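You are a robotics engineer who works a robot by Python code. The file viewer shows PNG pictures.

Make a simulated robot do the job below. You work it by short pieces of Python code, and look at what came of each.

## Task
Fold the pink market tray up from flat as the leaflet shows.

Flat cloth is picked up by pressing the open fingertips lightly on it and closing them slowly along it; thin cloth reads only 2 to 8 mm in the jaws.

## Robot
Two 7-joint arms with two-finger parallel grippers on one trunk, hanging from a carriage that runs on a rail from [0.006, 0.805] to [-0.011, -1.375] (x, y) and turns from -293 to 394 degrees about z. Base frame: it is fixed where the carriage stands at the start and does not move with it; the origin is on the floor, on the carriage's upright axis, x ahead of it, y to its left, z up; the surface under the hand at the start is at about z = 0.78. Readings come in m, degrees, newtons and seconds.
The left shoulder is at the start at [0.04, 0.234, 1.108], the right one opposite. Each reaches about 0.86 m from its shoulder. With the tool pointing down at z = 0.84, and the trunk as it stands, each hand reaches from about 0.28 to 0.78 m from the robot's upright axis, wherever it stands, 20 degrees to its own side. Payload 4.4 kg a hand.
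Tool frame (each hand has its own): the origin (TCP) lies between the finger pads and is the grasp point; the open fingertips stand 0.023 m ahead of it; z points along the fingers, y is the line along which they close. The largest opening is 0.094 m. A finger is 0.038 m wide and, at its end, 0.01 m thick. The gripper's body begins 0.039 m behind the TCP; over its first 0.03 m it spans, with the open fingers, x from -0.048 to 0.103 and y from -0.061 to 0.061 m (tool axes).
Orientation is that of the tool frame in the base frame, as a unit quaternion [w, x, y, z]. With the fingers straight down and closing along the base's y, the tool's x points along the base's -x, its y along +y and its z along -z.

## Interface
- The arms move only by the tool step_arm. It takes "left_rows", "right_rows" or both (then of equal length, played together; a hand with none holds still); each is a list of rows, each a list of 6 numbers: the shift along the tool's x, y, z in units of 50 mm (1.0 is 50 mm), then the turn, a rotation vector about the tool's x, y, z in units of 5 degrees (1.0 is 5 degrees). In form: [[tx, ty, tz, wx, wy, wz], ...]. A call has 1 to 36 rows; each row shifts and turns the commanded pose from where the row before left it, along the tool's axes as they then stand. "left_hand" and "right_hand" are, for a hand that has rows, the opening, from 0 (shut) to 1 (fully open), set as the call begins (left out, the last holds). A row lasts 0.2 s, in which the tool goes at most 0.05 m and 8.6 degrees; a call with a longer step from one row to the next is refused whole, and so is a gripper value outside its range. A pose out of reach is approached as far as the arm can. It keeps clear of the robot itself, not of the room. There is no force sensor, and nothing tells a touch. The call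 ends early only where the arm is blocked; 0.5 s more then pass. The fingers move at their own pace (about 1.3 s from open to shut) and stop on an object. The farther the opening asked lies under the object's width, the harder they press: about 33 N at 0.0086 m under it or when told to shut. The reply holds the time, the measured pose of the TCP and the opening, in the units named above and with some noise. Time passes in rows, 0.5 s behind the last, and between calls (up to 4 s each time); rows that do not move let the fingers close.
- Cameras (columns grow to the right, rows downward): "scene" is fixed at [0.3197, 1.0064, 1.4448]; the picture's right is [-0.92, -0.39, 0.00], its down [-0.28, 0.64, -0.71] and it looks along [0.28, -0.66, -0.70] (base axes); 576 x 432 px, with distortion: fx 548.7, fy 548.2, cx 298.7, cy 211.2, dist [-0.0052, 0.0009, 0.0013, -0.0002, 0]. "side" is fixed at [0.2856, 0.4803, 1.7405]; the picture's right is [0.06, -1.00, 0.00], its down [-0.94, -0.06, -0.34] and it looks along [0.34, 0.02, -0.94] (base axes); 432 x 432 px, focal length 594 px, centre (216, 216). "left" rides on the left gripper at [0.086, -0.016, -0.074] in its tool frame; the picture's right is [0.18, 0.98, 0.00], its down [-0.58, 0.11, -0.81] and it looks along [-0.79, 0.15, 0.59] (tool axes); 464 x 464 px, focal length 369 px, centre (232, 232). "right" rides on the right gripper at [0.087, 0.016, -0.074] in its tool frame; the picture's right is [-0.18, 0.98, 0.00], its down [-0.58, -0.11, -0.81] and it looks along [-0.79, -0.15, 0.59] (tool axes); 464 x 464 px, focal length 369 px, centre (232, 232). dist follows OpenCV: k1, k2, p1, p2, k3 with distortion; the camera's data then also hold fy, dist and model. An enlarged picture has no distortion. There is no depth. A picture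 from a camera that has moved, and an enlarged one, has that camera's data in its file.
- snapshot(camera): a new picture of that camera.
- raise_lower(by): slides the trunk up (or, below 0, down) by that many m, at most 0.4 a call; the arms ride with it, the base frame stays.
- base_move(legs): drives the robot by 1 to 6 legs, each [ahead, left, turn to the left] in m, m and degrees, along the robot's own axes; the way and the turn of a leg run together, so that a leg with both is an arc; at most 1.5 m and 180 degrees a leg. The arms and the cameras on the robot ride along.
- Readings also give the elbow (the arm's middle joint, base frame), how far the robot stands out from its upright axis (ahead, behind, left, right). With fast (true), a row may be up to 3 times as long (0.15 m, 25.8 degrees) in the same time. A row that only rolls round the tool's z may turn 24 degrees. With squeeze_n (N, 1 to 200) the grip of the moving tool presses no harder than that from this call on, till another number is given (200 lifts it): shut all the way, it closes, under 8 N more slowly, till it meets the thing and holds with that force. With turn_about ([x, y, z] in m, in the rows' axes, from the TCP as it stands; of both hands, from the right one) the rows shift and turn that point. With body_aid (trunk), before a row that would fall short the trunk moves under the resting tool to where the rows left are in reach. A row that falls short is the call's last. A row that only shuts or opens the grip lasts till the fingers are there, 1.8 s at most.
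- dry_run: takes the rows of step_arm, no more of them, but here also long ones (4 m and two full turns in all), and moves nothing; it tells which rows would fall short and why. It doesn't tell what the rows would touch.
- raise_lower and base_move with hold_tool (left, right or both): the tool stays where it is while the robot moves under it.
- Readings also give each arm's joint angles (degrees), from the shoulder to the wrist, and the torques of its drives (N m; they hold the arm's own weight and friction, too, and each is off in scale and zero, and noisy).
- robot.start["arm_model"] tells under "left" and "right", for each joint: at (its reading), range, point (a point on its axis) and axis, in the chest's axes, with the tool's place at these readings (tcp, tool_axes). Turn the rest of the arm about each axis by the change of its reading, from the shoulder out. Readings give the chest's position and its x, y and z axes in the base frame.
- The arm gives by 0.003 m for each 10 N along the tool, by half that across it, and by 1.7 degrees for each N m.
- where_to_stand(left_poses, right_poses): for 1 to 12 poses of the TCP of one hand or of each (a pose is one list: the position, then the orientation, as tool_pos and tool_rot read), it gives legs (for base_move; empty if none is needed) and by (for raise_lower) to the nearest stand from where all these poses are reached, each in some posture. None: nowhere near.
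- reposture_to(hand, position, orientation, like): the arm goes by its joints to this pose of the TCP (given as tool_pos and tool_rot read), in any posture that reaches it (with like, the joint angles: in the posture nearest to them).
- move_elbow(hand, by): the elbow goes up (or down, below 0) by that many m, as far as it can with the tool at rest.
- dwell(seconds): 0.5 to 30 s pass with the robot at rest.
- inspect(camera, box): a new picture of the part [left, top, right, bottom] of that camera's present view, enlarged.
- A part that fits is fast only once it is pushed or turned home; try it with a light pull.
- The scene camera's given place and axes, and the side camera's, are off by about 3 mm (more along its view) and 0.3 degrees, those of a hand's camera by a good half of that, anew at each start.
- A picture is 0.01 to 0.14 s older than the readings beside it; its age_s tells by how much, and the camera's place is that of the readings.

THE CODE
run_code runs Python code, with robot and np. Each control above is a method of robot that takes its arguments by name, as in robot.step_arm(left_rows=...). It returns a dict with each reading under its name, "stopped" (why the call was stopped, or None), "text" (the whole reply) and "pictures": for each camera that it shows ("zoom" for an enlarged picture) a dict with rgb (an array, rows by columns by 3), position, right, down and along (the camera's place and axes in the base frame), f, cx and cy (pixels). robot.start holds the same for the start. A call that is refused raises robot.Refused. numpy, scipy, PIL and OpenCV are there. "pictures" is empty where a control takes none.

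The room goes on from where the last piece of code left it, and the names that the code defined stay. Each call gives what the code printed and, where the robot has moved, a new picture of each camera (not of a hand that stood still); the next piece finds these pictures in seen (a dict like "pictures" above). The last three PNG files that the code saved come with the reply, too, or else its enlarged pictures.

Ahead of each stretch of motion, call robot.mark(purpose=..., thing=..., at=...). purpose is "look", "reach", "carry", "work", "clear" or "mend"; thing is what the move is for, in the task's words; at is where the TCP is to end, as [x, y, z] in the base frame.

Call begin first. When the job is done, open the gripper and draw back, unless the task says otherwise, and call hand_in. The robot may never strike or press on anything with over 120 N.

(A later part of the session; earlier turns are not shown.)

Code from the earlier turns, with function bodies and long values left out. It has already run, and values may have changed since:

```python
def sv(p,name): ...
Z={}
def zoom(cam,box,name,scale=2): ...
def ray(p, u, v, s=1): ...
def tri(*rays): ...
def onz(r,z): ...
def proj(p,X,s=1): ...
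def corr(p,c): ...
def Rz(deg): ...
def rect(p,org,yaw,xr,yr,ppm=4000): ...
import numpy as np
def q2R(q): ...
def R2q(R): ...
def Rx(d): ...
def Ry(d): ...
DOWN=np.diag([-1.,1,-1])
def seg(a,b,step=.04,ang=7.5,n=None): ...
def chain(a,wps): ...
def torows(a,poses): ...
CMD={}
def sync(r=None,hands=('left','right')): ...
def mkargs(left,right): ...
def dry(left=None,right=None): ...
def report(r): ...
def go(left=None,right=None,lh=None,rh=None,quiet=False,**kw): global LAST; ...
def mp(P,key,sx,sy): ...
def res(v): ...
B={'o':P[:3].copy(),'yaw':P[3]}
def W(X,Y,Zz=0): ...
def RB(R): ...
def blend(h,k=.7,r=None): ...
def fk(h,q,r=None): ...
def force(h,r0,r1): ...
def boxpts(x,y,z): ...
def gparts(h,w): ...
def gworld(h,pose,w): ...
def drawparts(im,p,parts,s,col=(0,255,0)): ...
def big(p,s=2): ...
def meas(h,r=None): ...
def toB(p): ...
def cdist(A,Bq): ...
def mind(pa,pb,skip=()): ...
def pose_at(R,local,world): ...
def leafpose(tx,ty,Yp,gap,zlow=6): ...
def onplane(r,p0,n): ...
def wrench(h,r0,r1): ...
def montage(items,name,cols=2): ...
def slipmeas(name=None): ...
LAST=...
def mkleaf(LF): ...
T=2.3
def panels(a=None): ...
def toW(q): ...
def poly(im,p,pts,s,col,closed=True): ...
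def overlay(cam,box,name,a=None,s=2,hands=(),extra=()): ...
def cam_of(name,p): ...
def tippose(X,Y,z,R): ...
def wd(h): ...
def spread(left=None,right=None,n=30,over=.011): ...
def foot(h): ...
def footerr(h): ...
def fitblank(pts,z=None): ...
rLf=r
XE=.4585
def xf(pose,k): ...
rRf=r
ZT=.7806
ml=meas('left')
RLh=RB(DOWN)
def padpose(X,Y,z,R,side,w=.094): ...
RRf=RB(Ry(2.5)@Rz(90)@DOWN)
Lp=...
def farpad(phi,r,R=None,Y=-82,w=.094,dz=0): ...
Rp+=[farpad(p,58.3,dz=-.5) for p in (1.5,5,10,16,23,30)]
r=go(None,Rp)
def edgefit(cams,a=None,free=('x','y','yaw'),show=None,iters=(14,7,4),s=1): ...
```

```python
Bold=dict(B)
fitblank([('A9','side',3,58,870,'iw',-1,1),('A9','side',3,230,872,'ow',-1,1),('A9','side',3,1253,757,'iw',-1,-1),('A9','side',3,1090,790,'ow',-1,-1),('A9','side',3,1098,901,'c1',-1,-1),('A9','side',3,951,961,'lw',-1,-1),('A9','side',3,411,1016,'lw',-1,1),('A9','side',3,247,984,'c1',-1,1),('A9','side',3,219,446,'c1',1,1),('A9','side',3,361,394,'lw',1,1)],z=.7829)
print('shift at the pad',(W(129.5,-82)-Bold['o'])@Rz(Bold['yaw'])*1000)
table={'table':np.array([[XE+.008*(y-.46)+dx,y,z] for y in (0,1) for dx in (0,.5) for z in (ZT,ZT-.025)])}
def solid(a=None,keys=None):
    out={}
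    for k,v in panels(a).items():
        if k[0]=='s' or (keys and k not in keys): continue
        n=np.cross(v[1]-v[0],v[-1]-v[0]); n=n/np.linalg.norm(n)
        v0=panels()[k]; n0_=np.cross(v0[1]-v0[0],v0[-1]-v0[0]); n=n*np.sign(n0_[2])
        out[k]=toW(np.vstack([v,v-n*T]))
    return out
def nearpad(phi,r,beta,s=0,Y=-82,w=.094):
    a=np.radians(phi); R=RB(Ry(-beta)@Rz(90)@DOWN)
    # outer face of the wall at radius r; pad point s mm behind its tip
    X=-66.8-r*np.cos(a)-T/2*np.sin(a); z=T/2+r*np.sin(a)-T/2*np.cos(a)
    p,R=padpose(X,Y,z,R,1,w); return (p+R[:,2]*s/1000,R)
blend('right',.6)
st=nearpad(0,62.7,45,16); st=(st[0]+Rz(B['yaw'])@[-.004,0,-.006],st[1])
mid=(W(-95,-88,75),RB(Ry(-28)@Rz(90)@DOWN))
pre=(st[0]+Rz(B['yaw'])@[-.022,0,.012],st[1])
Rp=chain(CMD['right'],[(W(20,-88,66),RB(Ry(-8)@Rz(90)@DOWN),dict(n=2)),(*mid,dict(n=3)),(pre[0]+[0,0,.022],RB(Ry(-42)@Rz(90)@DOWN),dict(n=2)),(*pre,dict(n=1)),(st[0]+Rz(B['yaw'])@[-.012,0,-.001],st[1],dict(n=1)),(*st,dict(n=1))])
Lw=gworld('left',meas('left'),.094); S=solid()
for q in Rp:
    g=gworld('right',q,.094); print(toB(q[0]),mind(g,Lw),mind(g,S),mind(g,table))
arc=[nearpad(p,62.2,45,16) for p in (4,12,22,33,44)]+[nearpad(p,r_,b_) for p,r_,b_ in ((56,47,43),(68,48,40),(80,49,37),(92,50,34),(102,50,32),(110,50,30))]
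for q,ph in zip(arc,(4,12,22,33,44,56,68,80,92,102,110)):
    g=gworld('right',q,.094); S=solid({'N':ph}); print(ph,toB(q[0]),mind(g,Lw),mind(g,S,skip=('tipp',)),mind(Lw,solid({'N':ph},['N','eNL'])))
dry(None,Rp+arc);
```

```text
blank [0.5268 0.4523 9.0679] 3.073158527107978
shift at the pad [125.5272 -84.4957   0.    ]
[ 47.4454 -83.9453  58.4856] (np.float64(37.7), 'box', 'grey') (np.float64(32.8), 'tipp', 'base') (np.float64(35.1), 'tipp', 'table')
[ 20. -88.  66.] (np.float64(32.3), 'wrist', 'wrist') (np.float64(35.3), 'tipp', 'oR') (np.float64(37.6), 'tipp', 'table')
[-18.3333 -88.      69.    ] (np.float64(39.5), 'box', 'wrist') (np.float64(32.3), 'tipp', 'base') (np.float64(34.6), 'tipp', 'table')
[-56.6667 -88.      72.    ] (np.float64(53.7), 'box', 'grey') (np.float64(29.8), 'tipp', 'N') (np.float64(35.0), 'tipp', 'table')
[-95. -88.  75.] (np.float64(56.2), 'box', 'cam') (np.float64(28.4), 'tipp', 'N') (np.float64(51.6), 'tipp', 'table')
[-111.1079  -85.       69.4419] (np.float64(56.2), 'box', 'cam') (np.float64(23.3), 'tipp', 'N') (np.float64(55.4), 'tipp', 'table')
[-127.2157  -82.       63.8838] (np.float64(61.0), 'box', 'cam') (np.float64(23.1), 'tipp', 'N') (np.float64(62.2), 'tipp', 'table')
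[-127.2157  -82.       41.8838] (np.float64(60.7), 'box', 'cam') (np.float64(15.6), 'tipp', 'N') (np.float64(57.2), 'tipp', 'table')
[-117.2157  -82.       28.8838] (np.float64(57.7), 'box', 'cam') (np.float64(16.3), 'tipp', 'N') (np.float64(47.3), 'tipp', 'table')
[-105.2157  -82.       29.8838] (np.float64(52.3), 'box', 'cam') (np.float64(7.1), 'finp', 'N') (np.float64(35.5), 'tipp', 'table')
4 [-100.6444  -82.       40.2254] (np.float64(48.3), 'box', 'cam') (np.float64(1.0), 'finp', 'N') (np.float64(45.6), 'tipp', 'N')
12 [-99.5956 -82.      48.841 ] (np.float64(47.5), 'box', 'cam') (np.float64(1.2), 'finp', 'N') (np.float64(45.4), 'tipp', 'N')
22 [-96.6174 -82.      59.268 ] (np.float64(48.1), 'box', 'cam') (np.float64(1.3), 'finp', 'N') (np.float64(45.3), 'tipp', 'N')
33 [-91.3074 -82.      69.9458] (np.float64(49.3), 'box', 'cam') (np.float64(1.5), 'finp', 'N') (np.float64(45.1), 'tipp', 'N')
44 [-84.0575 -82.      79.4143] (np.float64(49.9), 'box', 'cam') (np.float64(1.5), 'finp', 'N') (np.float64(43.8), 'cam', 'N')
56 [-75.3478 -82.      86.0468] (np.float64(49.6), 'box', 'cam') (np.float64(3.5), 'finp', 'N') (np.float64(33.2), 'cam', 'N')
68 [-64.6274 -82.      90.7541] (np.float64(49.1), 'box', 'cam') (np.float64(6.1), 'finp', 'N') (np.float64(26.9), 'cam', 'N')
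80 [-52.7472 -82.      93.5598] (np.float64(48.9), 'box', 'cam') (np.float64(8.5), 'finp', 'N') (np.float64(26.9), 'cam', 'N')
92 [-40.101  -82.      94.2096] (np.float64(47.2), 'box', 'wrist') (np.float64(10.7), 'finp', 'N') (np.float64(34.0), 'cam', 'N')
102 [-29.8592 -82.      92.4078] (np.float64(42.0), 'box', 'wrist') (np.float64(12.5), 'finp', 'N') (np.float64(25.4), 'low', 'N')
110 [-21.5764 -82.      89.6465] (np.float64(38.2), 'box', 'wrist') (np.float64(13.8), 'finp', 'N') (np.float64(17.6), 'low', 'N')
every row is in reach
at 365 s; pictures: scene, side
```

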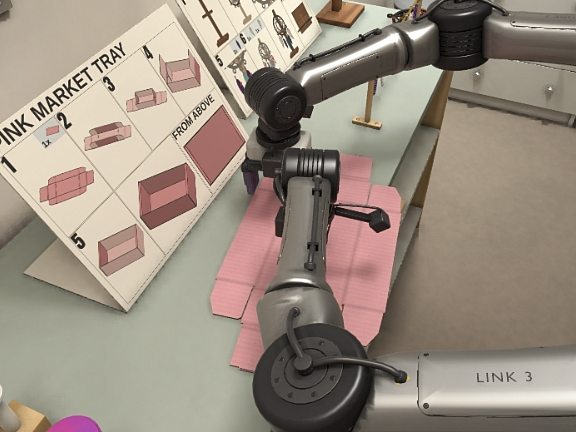

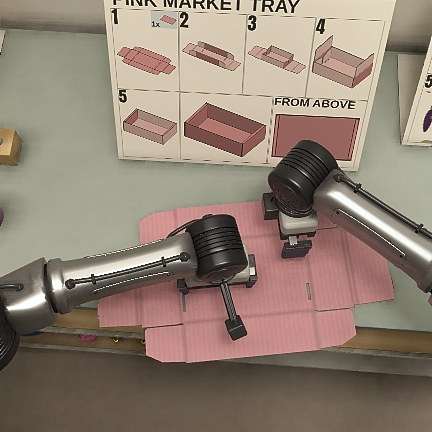

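```python
pl,Rl=CMD['left']; Rl2=Rz(B['yaw'])@Rx(1.5)@Rz(-B['yaw'])@Rl
Lp=seg((pl,Rl),(pl+[0,0,-.002],Rl2),n=3)
robot.mark(purpose='reach',thing='near long wall of the tray',at=list(Rp[-1][0]))
r=go(Lp,Rp); print(wrench('left',rLf,r)[0]); rR1=r
robot.mark(purpose='work',thing='near long wall of the tray',at=list(arc[-1][0]))
if not r['stopped']:
    r=go(None,arc); print(wrench('left',rLf,r)[0],r['right_joint torques'],rR1['right_joint torques'])
    overlay('side',[110,190,380,390],'a',a={'N':110},s=3); overlay('scene',[260,150,440,330],'b',a={'N':110})
```

```text
left pos [0.5178 0.4978 0.8057] err mm [ 3.5  0.7 13.8] deg [-1.24 -0.33 -0.39] w 0.0936 q [70.9, 18.8, -87.0, 90.9, 71.9, -87.2, 80.8]
right pos [0.4355 0.3545 0.8124] err mm [-0.3 -0.2 -0.4] deg [-0.2   0.19  0.08] w 0.094 q [64.9, 40.5, -99.7, 131.5, 13.4, -83.1, 1.3]
[-3.21  2.57 28.71 -0.38 -0.17 -0.26]
left pos [0.5182 0.4975 0.8057] err mm [ 3.9  0.4 13.8] deg [-1.24 -0.33 -0.16] w 0.0936 q [71.0, 18.8, -86.9, 90.9, 71.9, -87.3, 81.1]
right pos [0.5162 0.3669 0.8708] err mm [-2.2 -1.  -1.7] deg [0.08 0.73 0.46] w 0.094 q [76.7, 36.4, -90.9, 117.0, 48.0, -78.8, -13.9]
[ 2.01  1.31 28.35 -0.12  0.49 -0.08] [21.09, -0.07, 11.65, -0.74, -0.88, 0.66, 0.17] [16.81, 1.12, 10.09, 2.05, -0.63, 0.11, 0.16]
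at 370 s; pictures: scene, right, side, a.png, b.png
```

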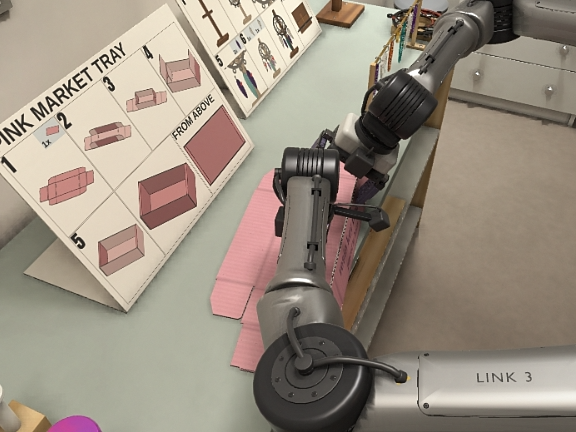

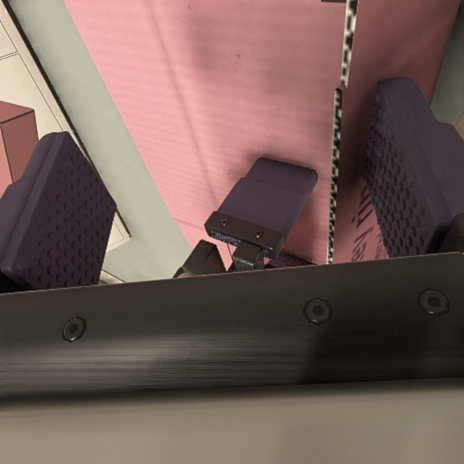

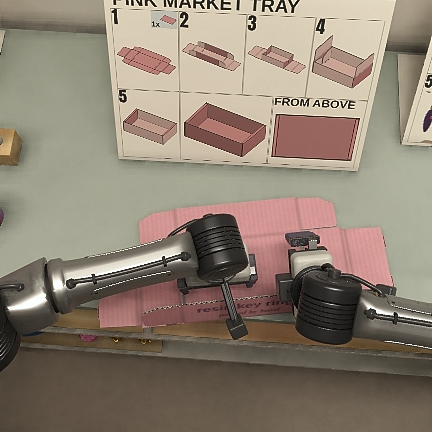

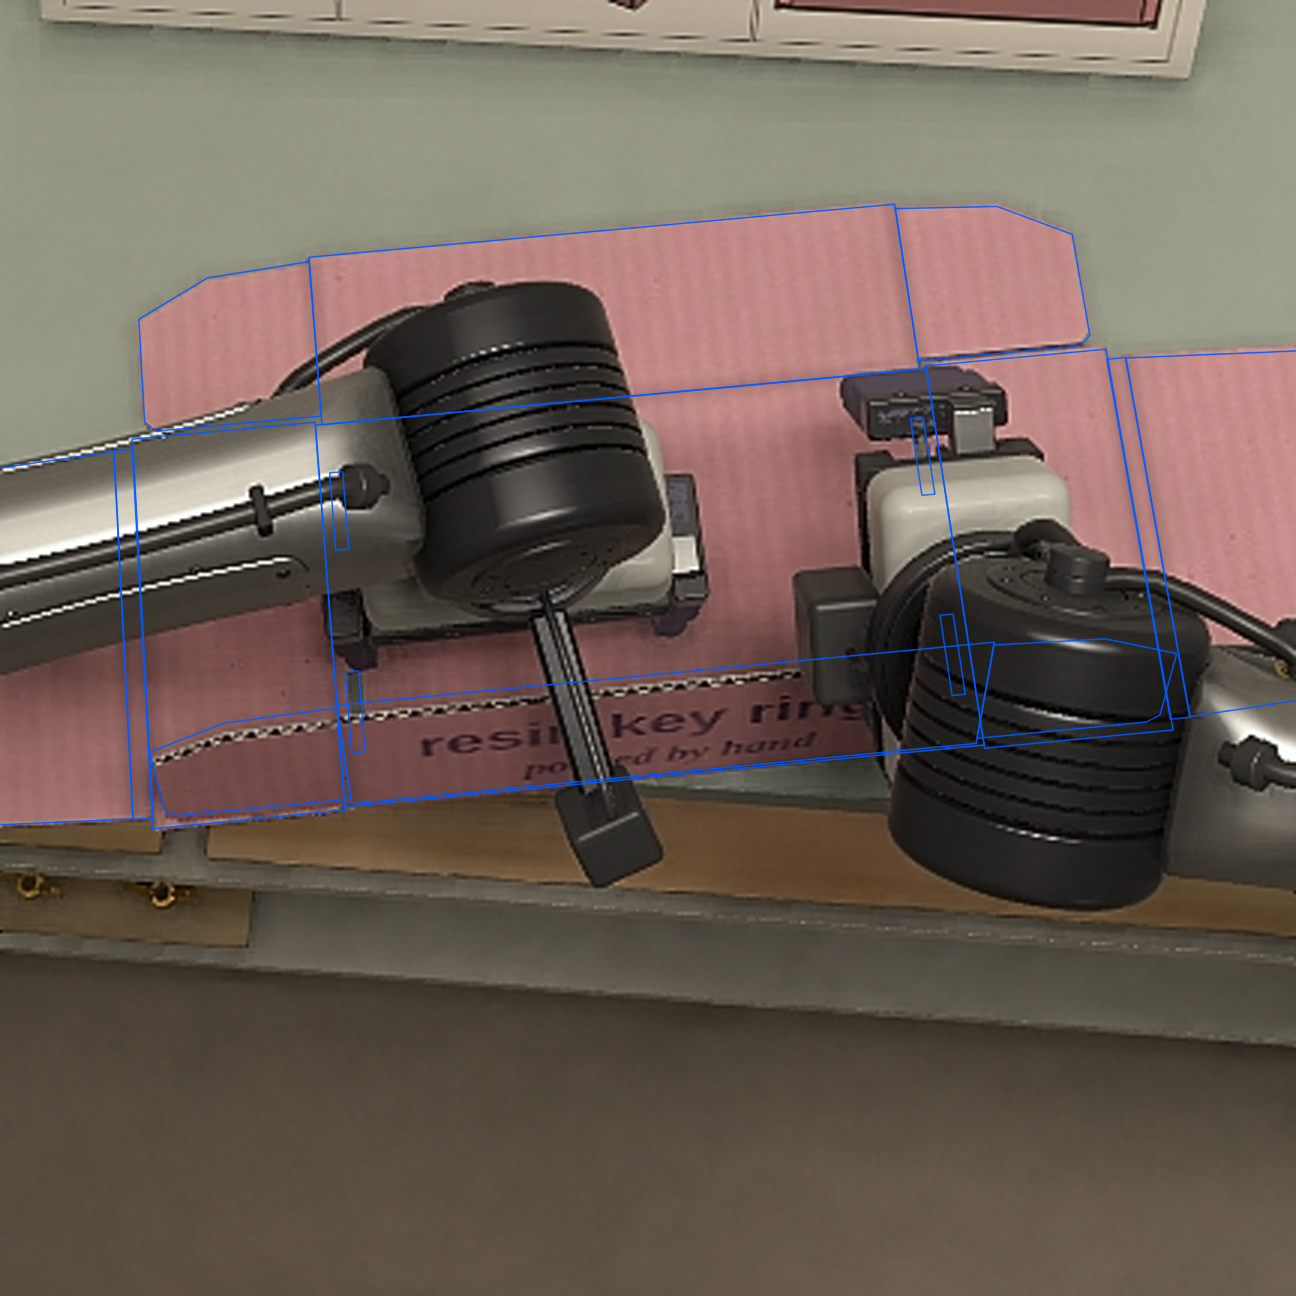

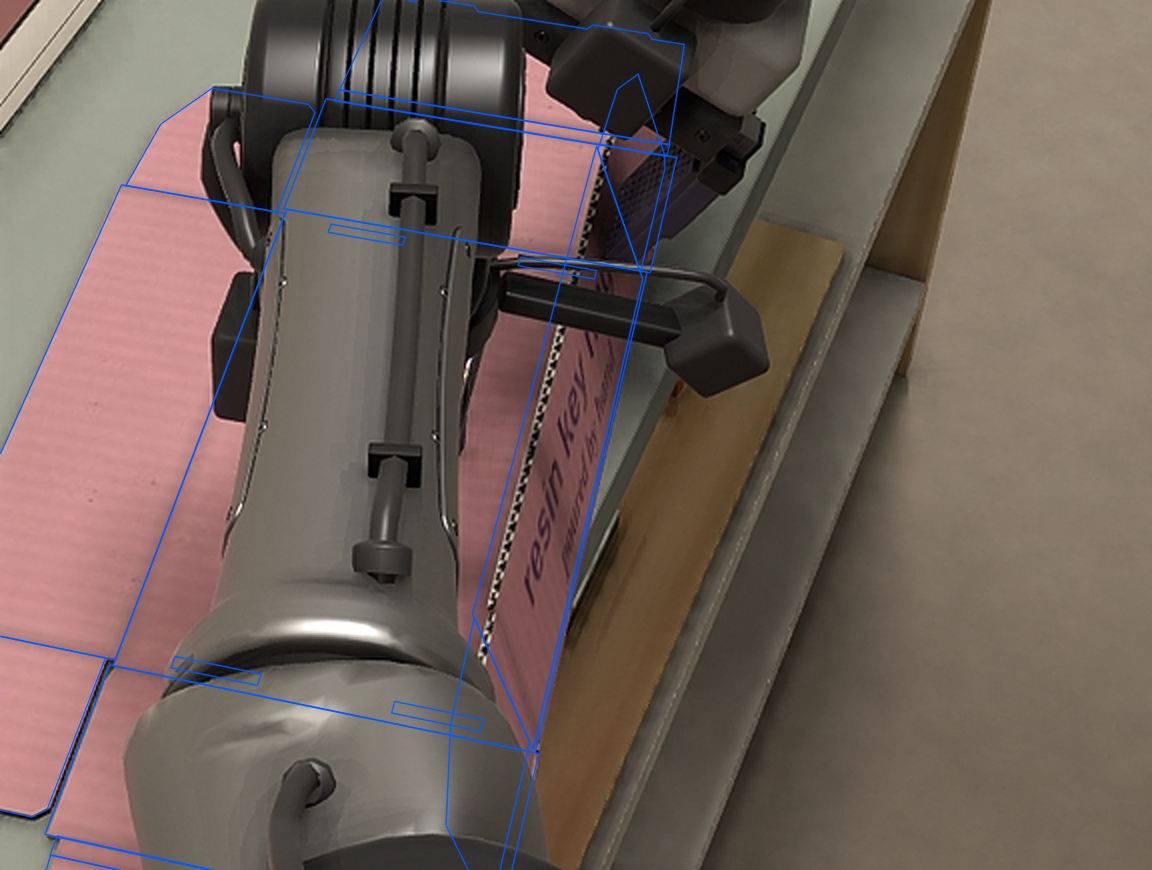

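```python
def wallang(key,cam,pic,uv,s,Yg=None):
    """angle of a long wall from one picture point on the middle of its top edge"""
    p=cam_of(cam,Z[pic]); best=None; sx=1 if key=='F' else -1
    for ph in np.arange(0,150,.25):
        a=np.radians(ph); L=np.array([[sx*(66.8+62.7*np.cos(a)),Y,-T/2+62.7*np.sin(a)] for Y in (-105,105)]); q=proj(p,toW(L),s)
        d=q[1]-q[0]; e=abs(d[0]*(uv[1]-q[0][1])-d[1]*(uv[0]-q[0][0]))/np.linalg.norm(d)
        if ph>40 and (best is None or e<best[0]): best=(e,ph)
    return best[1]
print(wallang('N','side','a',(700,683),3),wallang('N','scene','b',(525,470),2))
rRN=LAST
robot.mark(purpose='clear',thing='near long wall of the tray',at=list(nearpad(76,54,28)[0]))
r=go(None,[nearpad(100,50,30),nearpad(88,52,29),nearpad(76,54,28)])
print(wrench('right',r,rRN)[0])
overlay('side',[110,230,330,370],'a',a={'N':90},s=3); overlay('scene',[300,190,420,320],'b',a={'N':90});
```

```text
106.75 106.5
left pos [0.5189 0.4958 0.8057] err mm [ 4.6 -1.3 13.8] deg [-1.24 -0.33 -0.05] w 0.0936 q [71.0, 18.8, -86.9, 90.9, 71.9, -87.3, 81.1]
right pos [0.4905 0.3624 0.8766] err mm [ 0.5 -1.   0.4] deg [-0.16  0.15 -0.07] w 0.094 q [76.7, 37.8, -90.7, 121.9, 49.2, -82.0, -11.5]
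[-1.34 -1.55  1.92 -0.27  0.32  0.06]
at 371 s; pictures: scene, right, side, a.png, b.png
```

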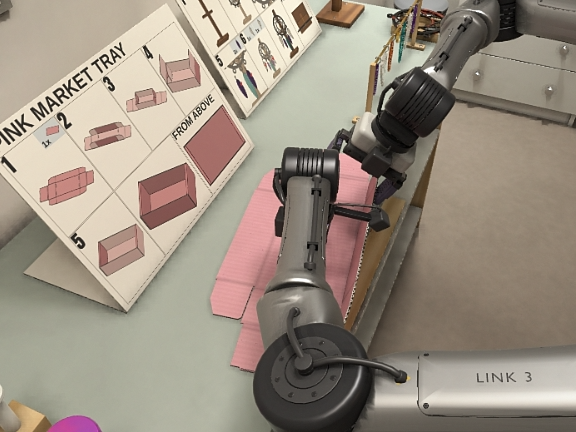

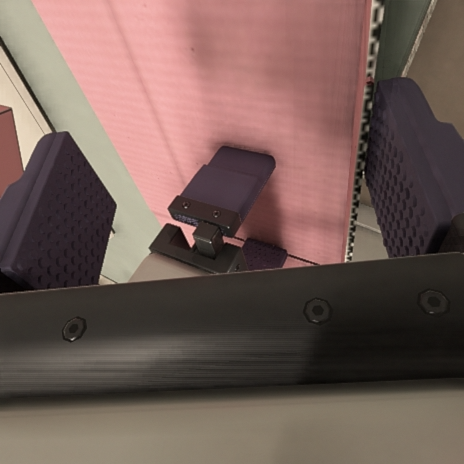

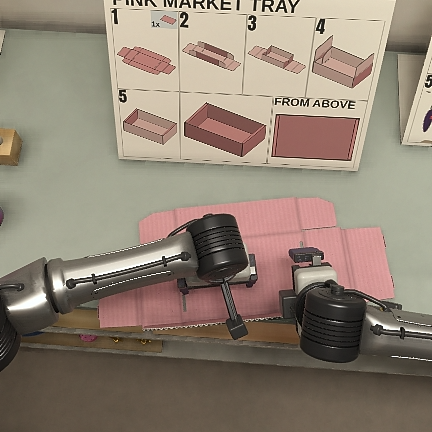

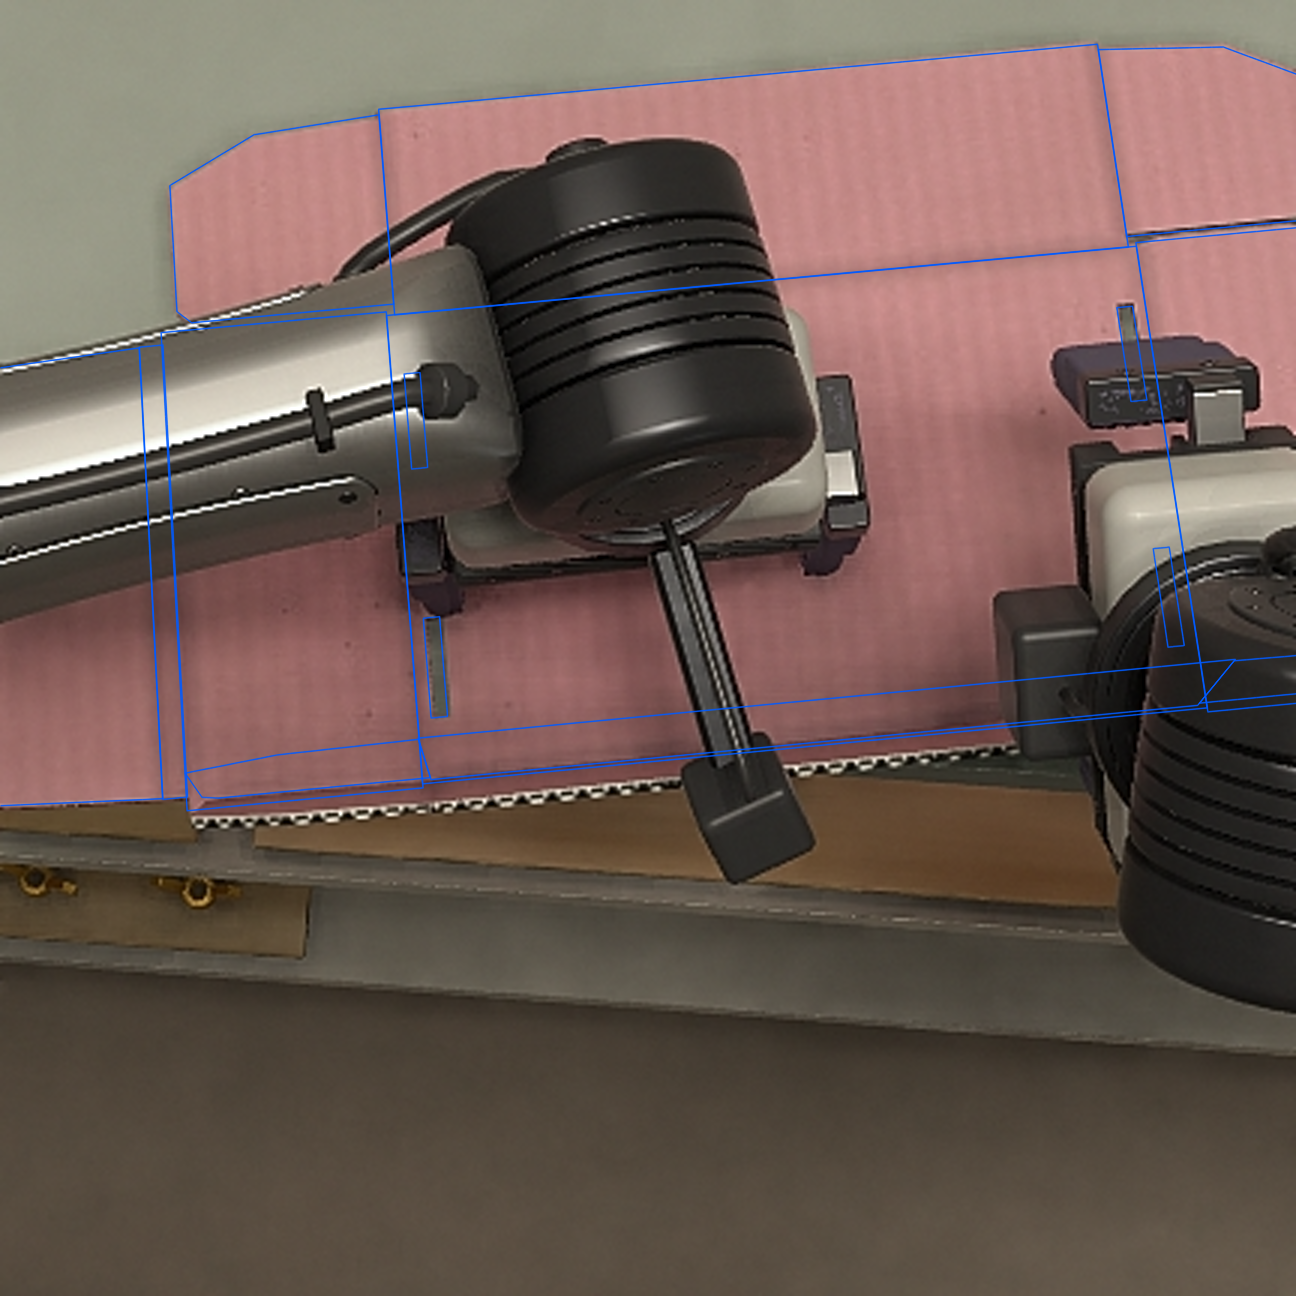

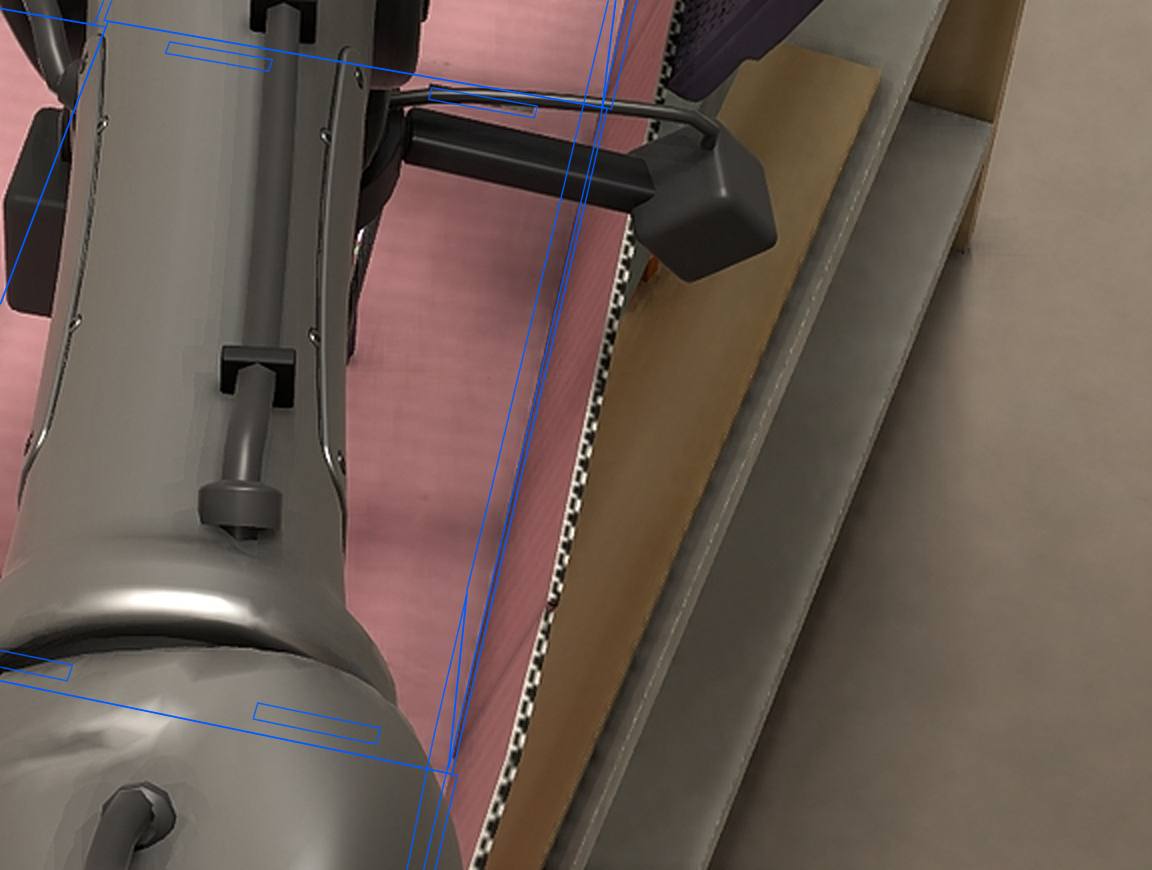

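```python
print(wallang('N','side','a',(600,793),3),wallang('N','scene','b',(592,420),2))
robot.mark(purpose='clear',thing='near long wall of the tray',at=list(nearpad(56,52,36)[0]))
r=go(None,[nearpad(66,53,32),nearpad(56,52,36)])
overlay('side',[110,230,330,370],'a',a={'N':65},s=3); overlay('right',[232,0,464,260],'b',a={'N':65},hands=['right']);
```

```text
74.25 74.75
left pos [0.5189 0.4958 0.8057] err mm [ 4.6 -1.3 13.8] deg [-1.24 -0.33 -0.05] w 0.0936 q [71.0, 18.8, -86.9, 90.9, 72.0, -87.3, 81.1]
right pos [0.4668 0.3577 0.8709] err mm [-1.5 -2.2  0.4] deg [-0.06  0.31 -0.04] w 0.094 q [74.2, 39.8, -92.7, 129.0, 37.0, -83.3, -5.6]
at 371 s; pictures: scene, right, side, a.png, b.png
```

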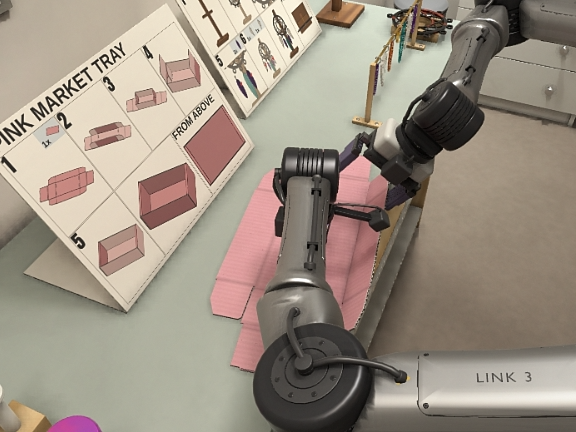

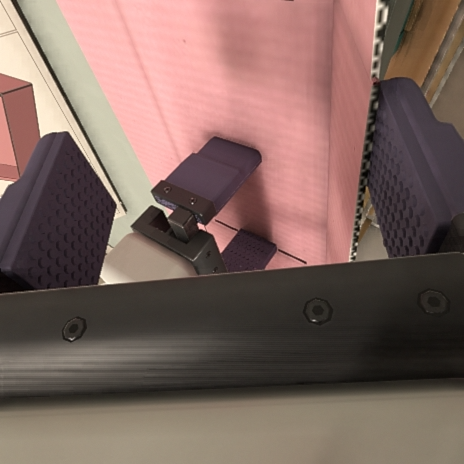

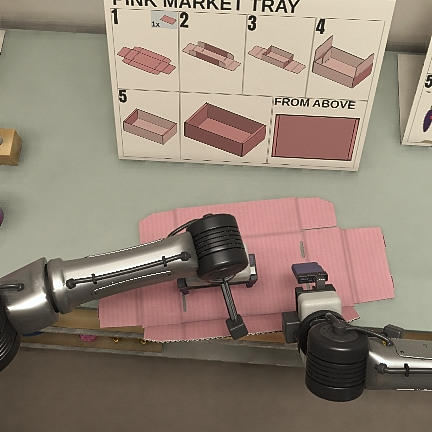

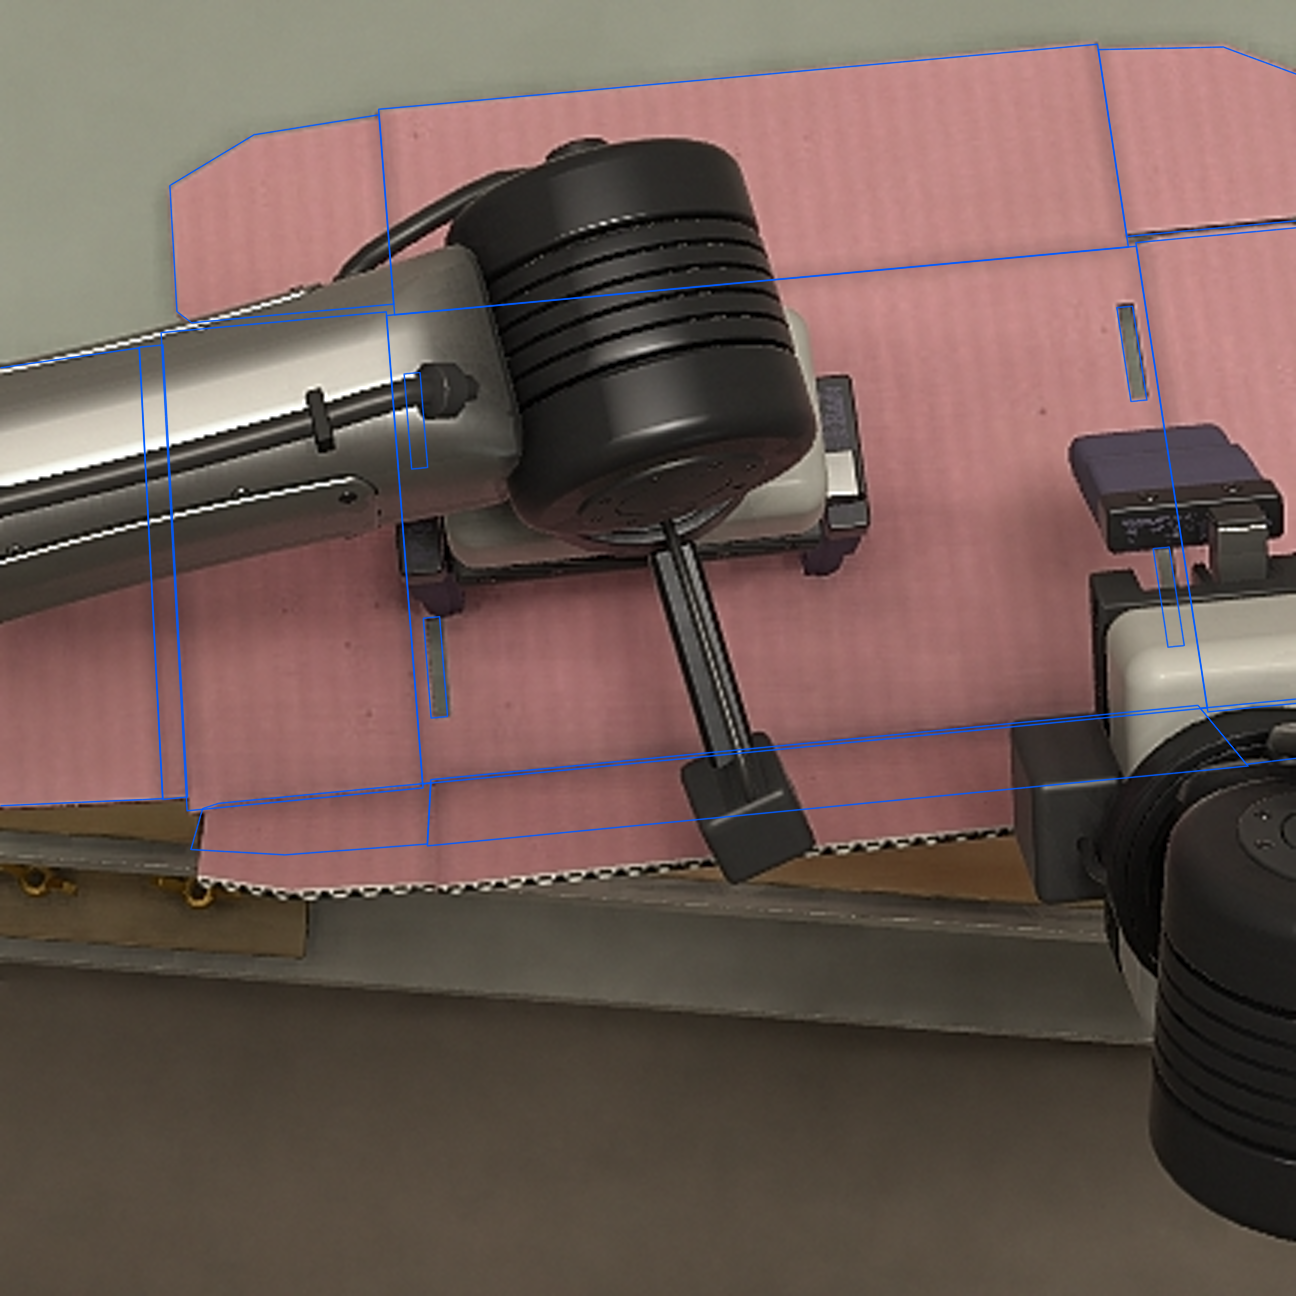

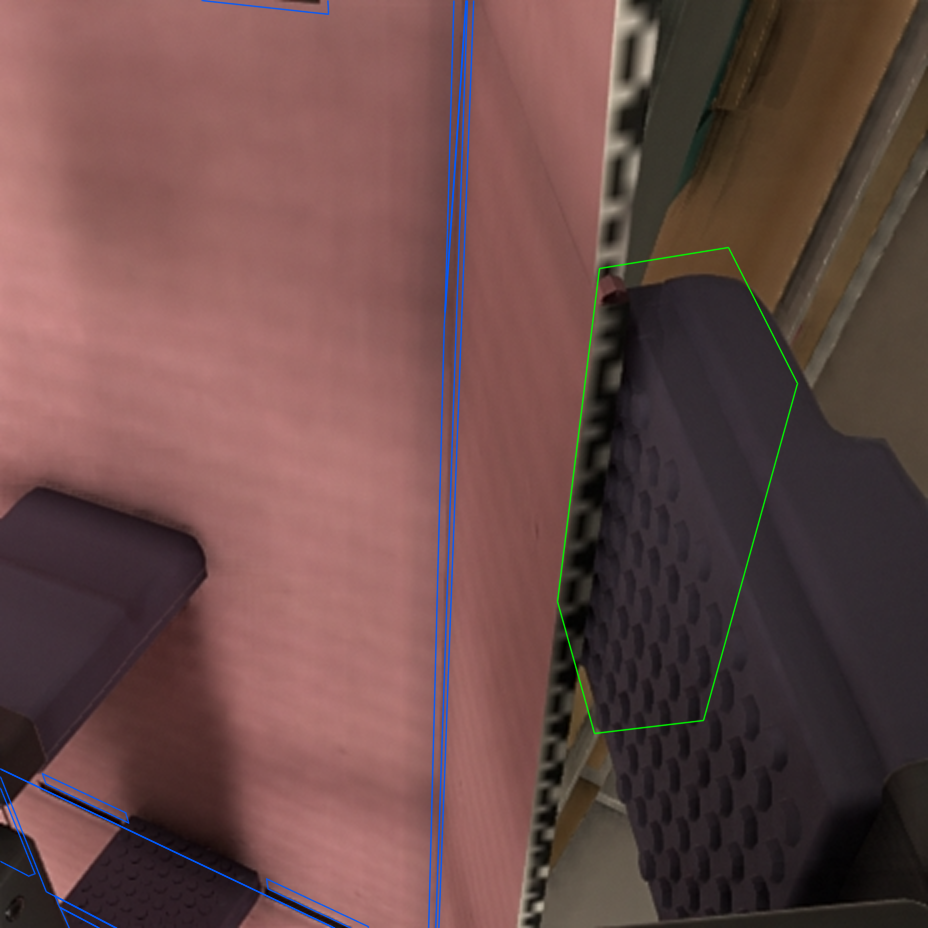

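```python
print(wallang('N','side','a',(600,873),3))
q=nearpad(30,64,42,10)
robot.mark(purpose='clear',thing='near long wall of the tray',at=list(q[0]))
r=go(None,[nearpad(44,63,40,10),q])
overlay('side',[110,230,330,370],'a',a={'N':45},s=3); overlay('right',[232,0,464,260],'b',a={'N':45},hands=['right']);
```

```text
55.25
left pos [0.5189 0.4958 0.8057] err mm [ 4.6 -1.3 13.8] deg [-1.24 -0.33 -0.05] w 0.0936 q [70.9, 18.8, -87.0, 90.8, 71.8, -87.2, 81.1]
right pos [0.4407 0.3561 0.8528] err mm [-3.6  0.  -1.1] deg [0.15 0.1  0.03] w 0.094 q [70.5, 40.6, -96.7, 133.6, 24.0, -84.8, -0.2]
at 372 s; pictures: scene, right, side, a.png, b.png
```

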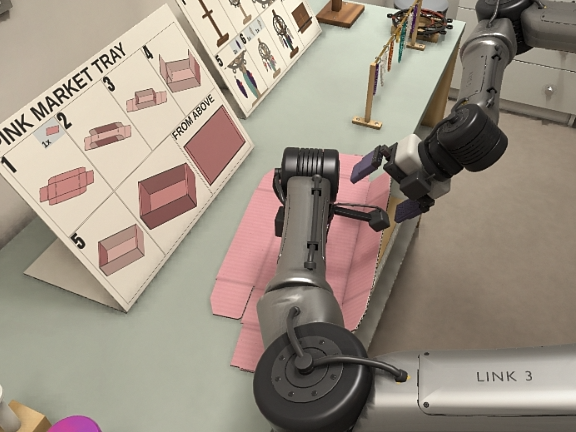

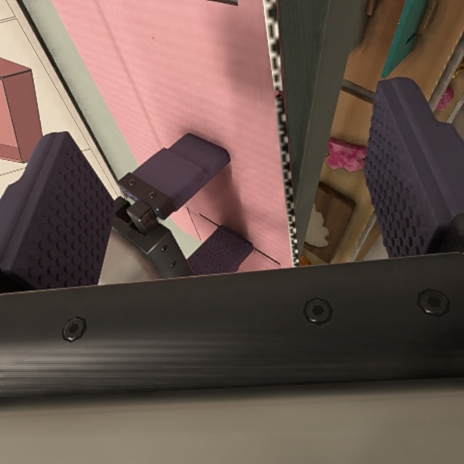

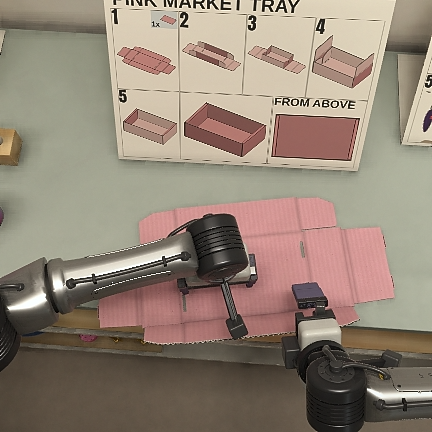

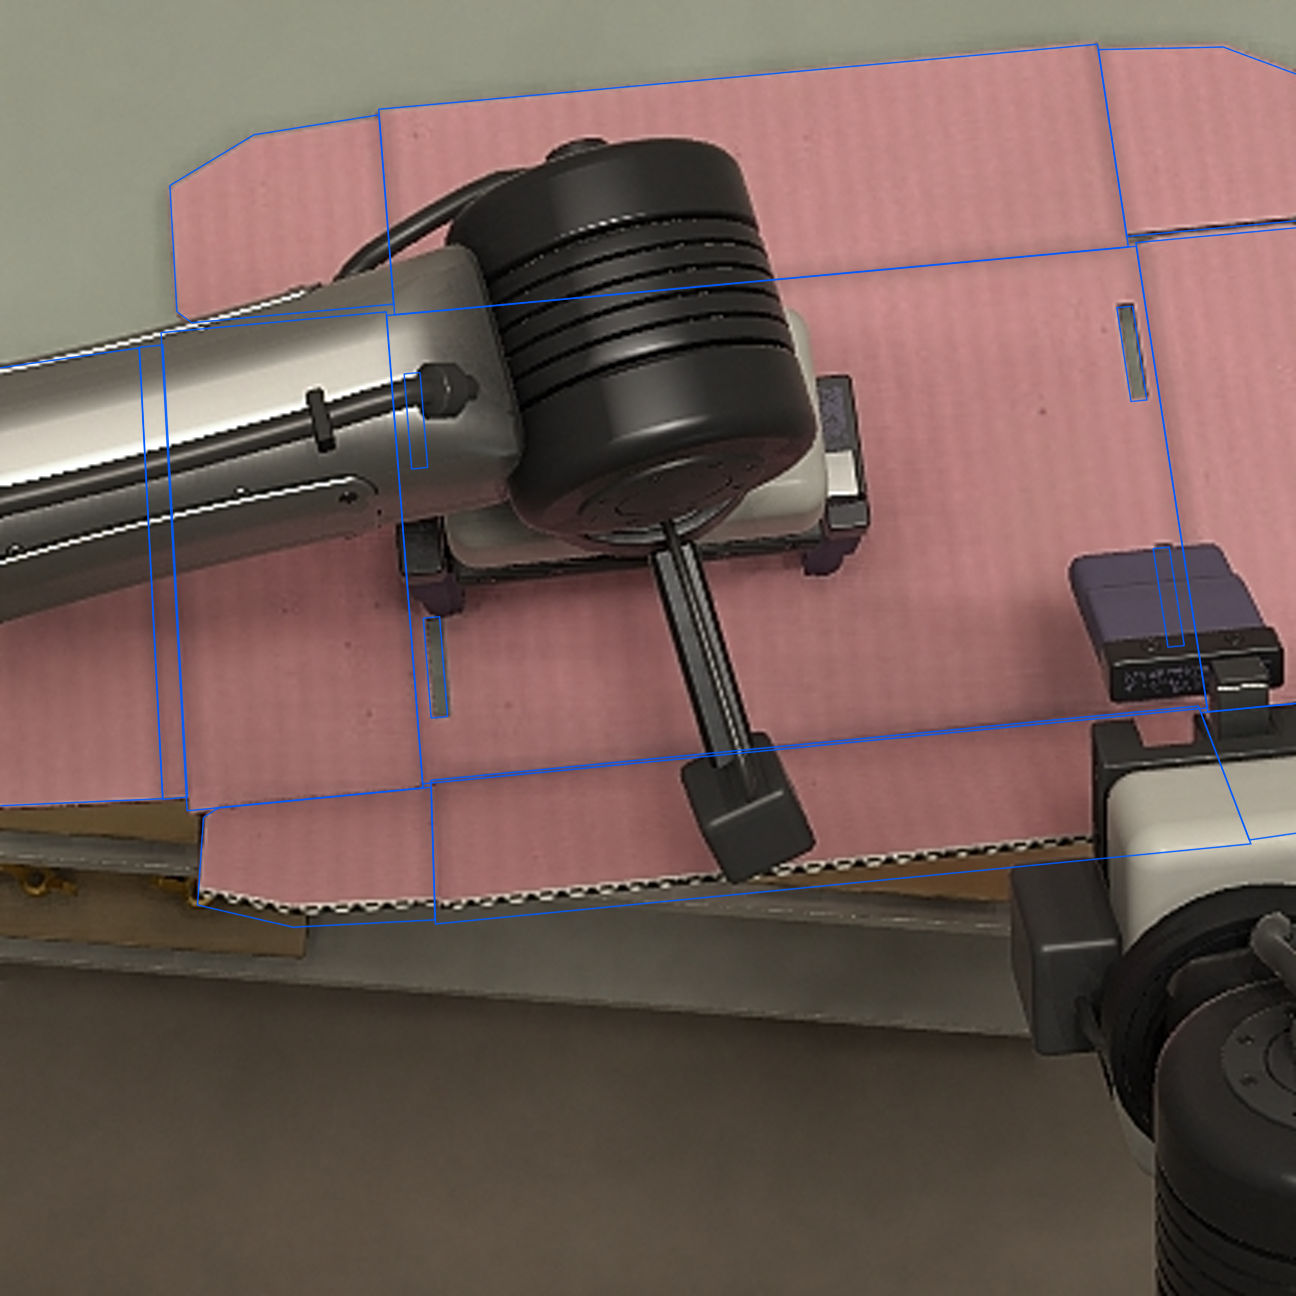

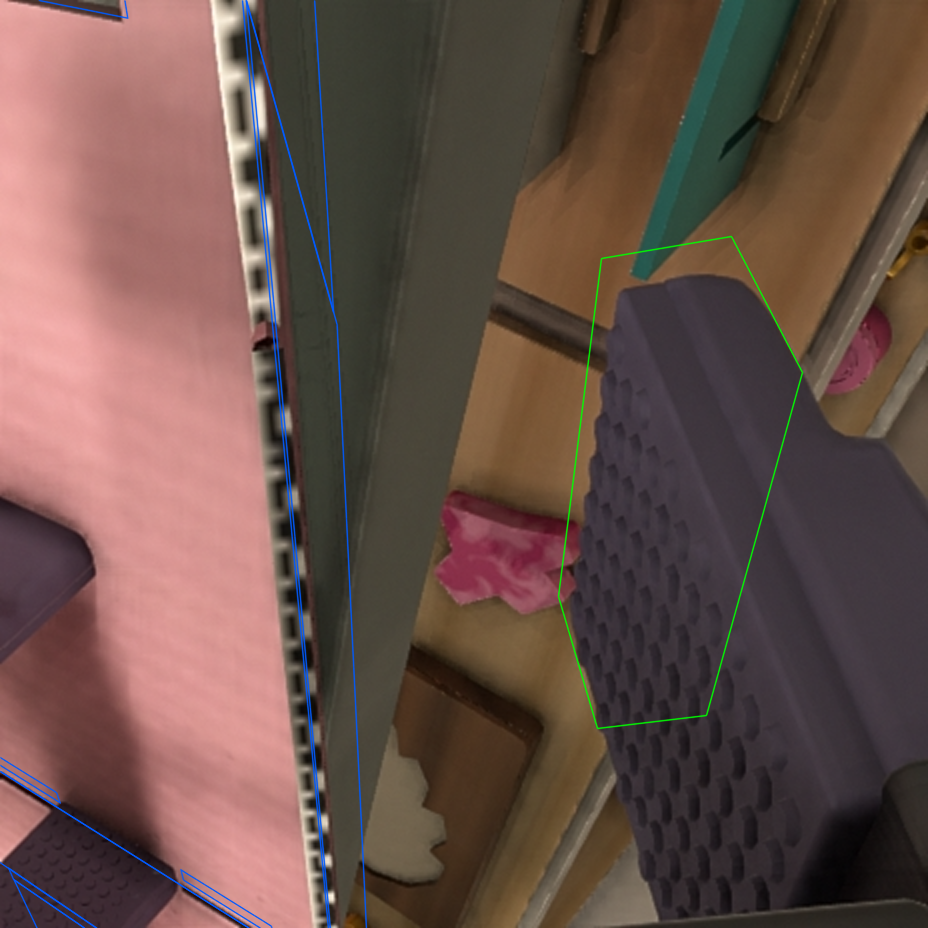

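```python
print(wallang('N','side','a',(600,888),3))
def fspheres(w,side):
    """spheres (centre mm, radius) whose hull is one finger"""
    h=w*500; S=[]
    for x in (-1,1):
        S+=[((x*17,side*(h+1.2),21.5),1.2),((x*15,side*(h+6),19),4.),((x*17,side*(h+1.2),-30),1.2),((x*18,side*(h+12.5),3),1.2),((x*18,side*(h+13.5),-30),1.2)]
    return S
def touch(R,ref,q,n,w,sides,gap=0.,tiponly=True):
    """pose that puts tool point ref (mm) over plane point q (world), the fingers just touching the plane of outward normal n"""
    p=q-R@np.array(ref)/1000
    d=min(((p+R@np.array(c)/1000-q)@n)-r/1000 for s in sides for c,r in fspheres(w,s) if (c[2]>10 or not tiponly))
    return (p-n*(d-gap/1000),R)
def wallface(key,phi,r,Y):
    sx=1 if key=='F' else -1; a=np.radians(phi); d=np.array([sx*np.cos(a),0,np.sin(a)]); n=np.array([sx*np.sin(a),0,-np.cos(a)])
    return toW(np.array([sx*66.8,Y,-T/2])+d*r+n*T/2), Rz(B['yaw'])@n
def pushN(phi,r,beta,w=.094,Y=-82):
    q,n=wallface('N',phi,r,Y); return touch(RB(Ry(-beta)@Rz(90)@DOWN),(0,w*500,23),q,n,w,(1,))
blend('right',.7)
arcN=[(48,54,42),(62,52,39),(78,51,36),(94,51,33),(110,51,30),(124,51,28),(136,51,26),(147,51,25)]
Rp=[pushN(*a) for a in arcN]
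RLh=RB(Rx(1.5)@DOWN); HL=(W(22,46,23),RLh); Lw=gworld('left',HL,.094)
for a,q in zip(arcN,Rp):
    g=gworld('right',q,.094); S=solid({'N':a[0]}); print(a,toB(q[0]),mind(g,Lw),mind(g,S,skip=('tipp',)),mind(Lw,solid({'N':a[0]},['N','eNL'])))
print(toB(meas('left')[0]),toB(CMD['left'][0]))
```

```text
51.25
(48, 54, 42) [-84.2499 -82.      86.7518] (np.float64(59.5), 'box', 'cam') (np.float64(9.3), 'finp', 'N') (np.float64(52.3), 'cam', 'N')
(62, 52, 39) [-69.9432 -82.      91.7998] (np.float64(55.1), 'box', 'cam') (np.float64(7.7), 'finp', 'N') (np.float64(37.9), 'cam', 'N')
(78, 51, 36) [-53.5283 -82.      94.835 ] (np.float64(51.3), 'box', 'cam') (np.float64(8.3), 'finp', 'N') (np.float64(25.2), 'cam', 'N')
(94, 51, 33) [-36.8393 -82.      94.6473] (np.float64(48.3), 'box', 'cam') (np.float64(10.5), 'finp', 'N') (np.float64(22.8), 'cam', 'N')
(110, 51, 30) [-20.5575 -82.      90.3398] (np.float64(43.9), 'box', 'wrist') (np.float64(13.1), 'finp', 'N') (np.float64(33.2), 'cam', 'N')
(124, 51, 28) [ -7.9637 -82.      83.7623] (np.float64(38.2), 'box', 'wrist') (np.float64(15.2), 'finp', 'N') (np.float64(29.7), 'low', 'N')
(136, 51, 26) [  1.6632 -82.      75.9508] (np.float64(36.4), 'box', 'wrist') (np.float64(16.5), 'finp', 'N') (np.float64(23.9), 'finm', 'N')
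(147, 51, 25) [  8.4685 -82.      67.9198] (np.float64(34.6), 'box', 'grey') (np.float64(17.4), 'finp', 'N') (np.float64(16.6), 'finm', 'N')
[-0.906  44.2124 22.8   ] [-5.2054 46.246   9.    ]
at 372 s; pictures: none, as the robot has not moved
```

```python
ml=meas('left')
Lp=chain(CMD['left'],[(W(-2,45,23-3),RB(Rx(.7)@DOWN),dict(n=1)),(W(-1,45,23+4),RB(DOWN),dict(n=1)),(W(22,46,23+4),RB(DOWN),dict(n=2)),(W(22,46,23-1),RB(DOWN),dict(n=1)),(W(18.5,46,23-12),RLh,dict(n=2))])
robot.mark(purpose='reach',thing='pink market tray',at=list(W(22,46,23)))
r=go(Lp,[CMD['right']]*4+seg(CMD['right'],Rp[0],n=3)); print(wrench('left',rLf,r)[0],toB(meas('left')[0]))
robot.mark(purpose='work',thing='near long wall of the tray',at=list(Rp[-1][0]))
r=go(None,Rp[1:]); rRN=r
overlay('side',[110,200,330,370],'a',a={'N':145},s=3)
robot.mark(purpose='clear',thing='near long wall of the tray',at=list(pushN(72,53,30)[0]))
r=go(None,[pushN(130,52,26),pushN(110,53,27),pushN(90,54,28),pushN(72,55,30)])
overlay('side',[110,230,330,370],'b',a={'N':90},s=3);
```

```text
left pos [0.5419 0.501  0.806 ] err mm [ 4.1  0.4 12.1] deg [-1.24 -0.33 -0.24] w 0.0927 q [71.2, 17.7, -86.2, 85.8, 72.1, -86.8, 76.2]
right pos [0.4592 0.3566 0.8686] err mm [ 2.7 -1.4 -1.1] deg [0.13 0.31 0.02] w 0.094 q [72.5, 40.5, -94.8, 131.8, 27.6, -83.8, -2.2]
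[-1.85  3.   24.34 -0.3   0.28 -0.02] [22.6261 45.7225 23.1   ]
left pos [0.5419 0.5009 0.806 ] err mm [ 4.1  0.3 12.1] deg [-1.24 -0.33 -0.12] w 0.0927 q [71.4, 17.8, -86.0, 85.9, 72.3, -87.0, 76.1]
right pos [0.5469 0.3721 0.8544] err mm [-1.1 -0.5  3.6] deg [-0.02  1.25  0.34] w 0.094 q [77.5, 33.1, -91.6, 107.1, 55.3, -76.1, -20.1]
left pos [0.542  0.5009 0.806 ] err mm [ 4.2  0.3 12.1] deg [-1.24 -0.33 -0.12] w 0.0927 q [71.3, 17.8, -86.0, 85.9, 72.3, -87.0, 76.2]
right pos [0.4872 0.3615 0.8755] err mm [ 2.2 -1.1 -1.7] deg [0.04 0.08 0.18] w 0.094 q [77.0, 38.4, -91.7, 123.2, 46.8, -81.2, -10.2]
at 377 s; pictures: scene, right, left, side, a.png, b.png
```

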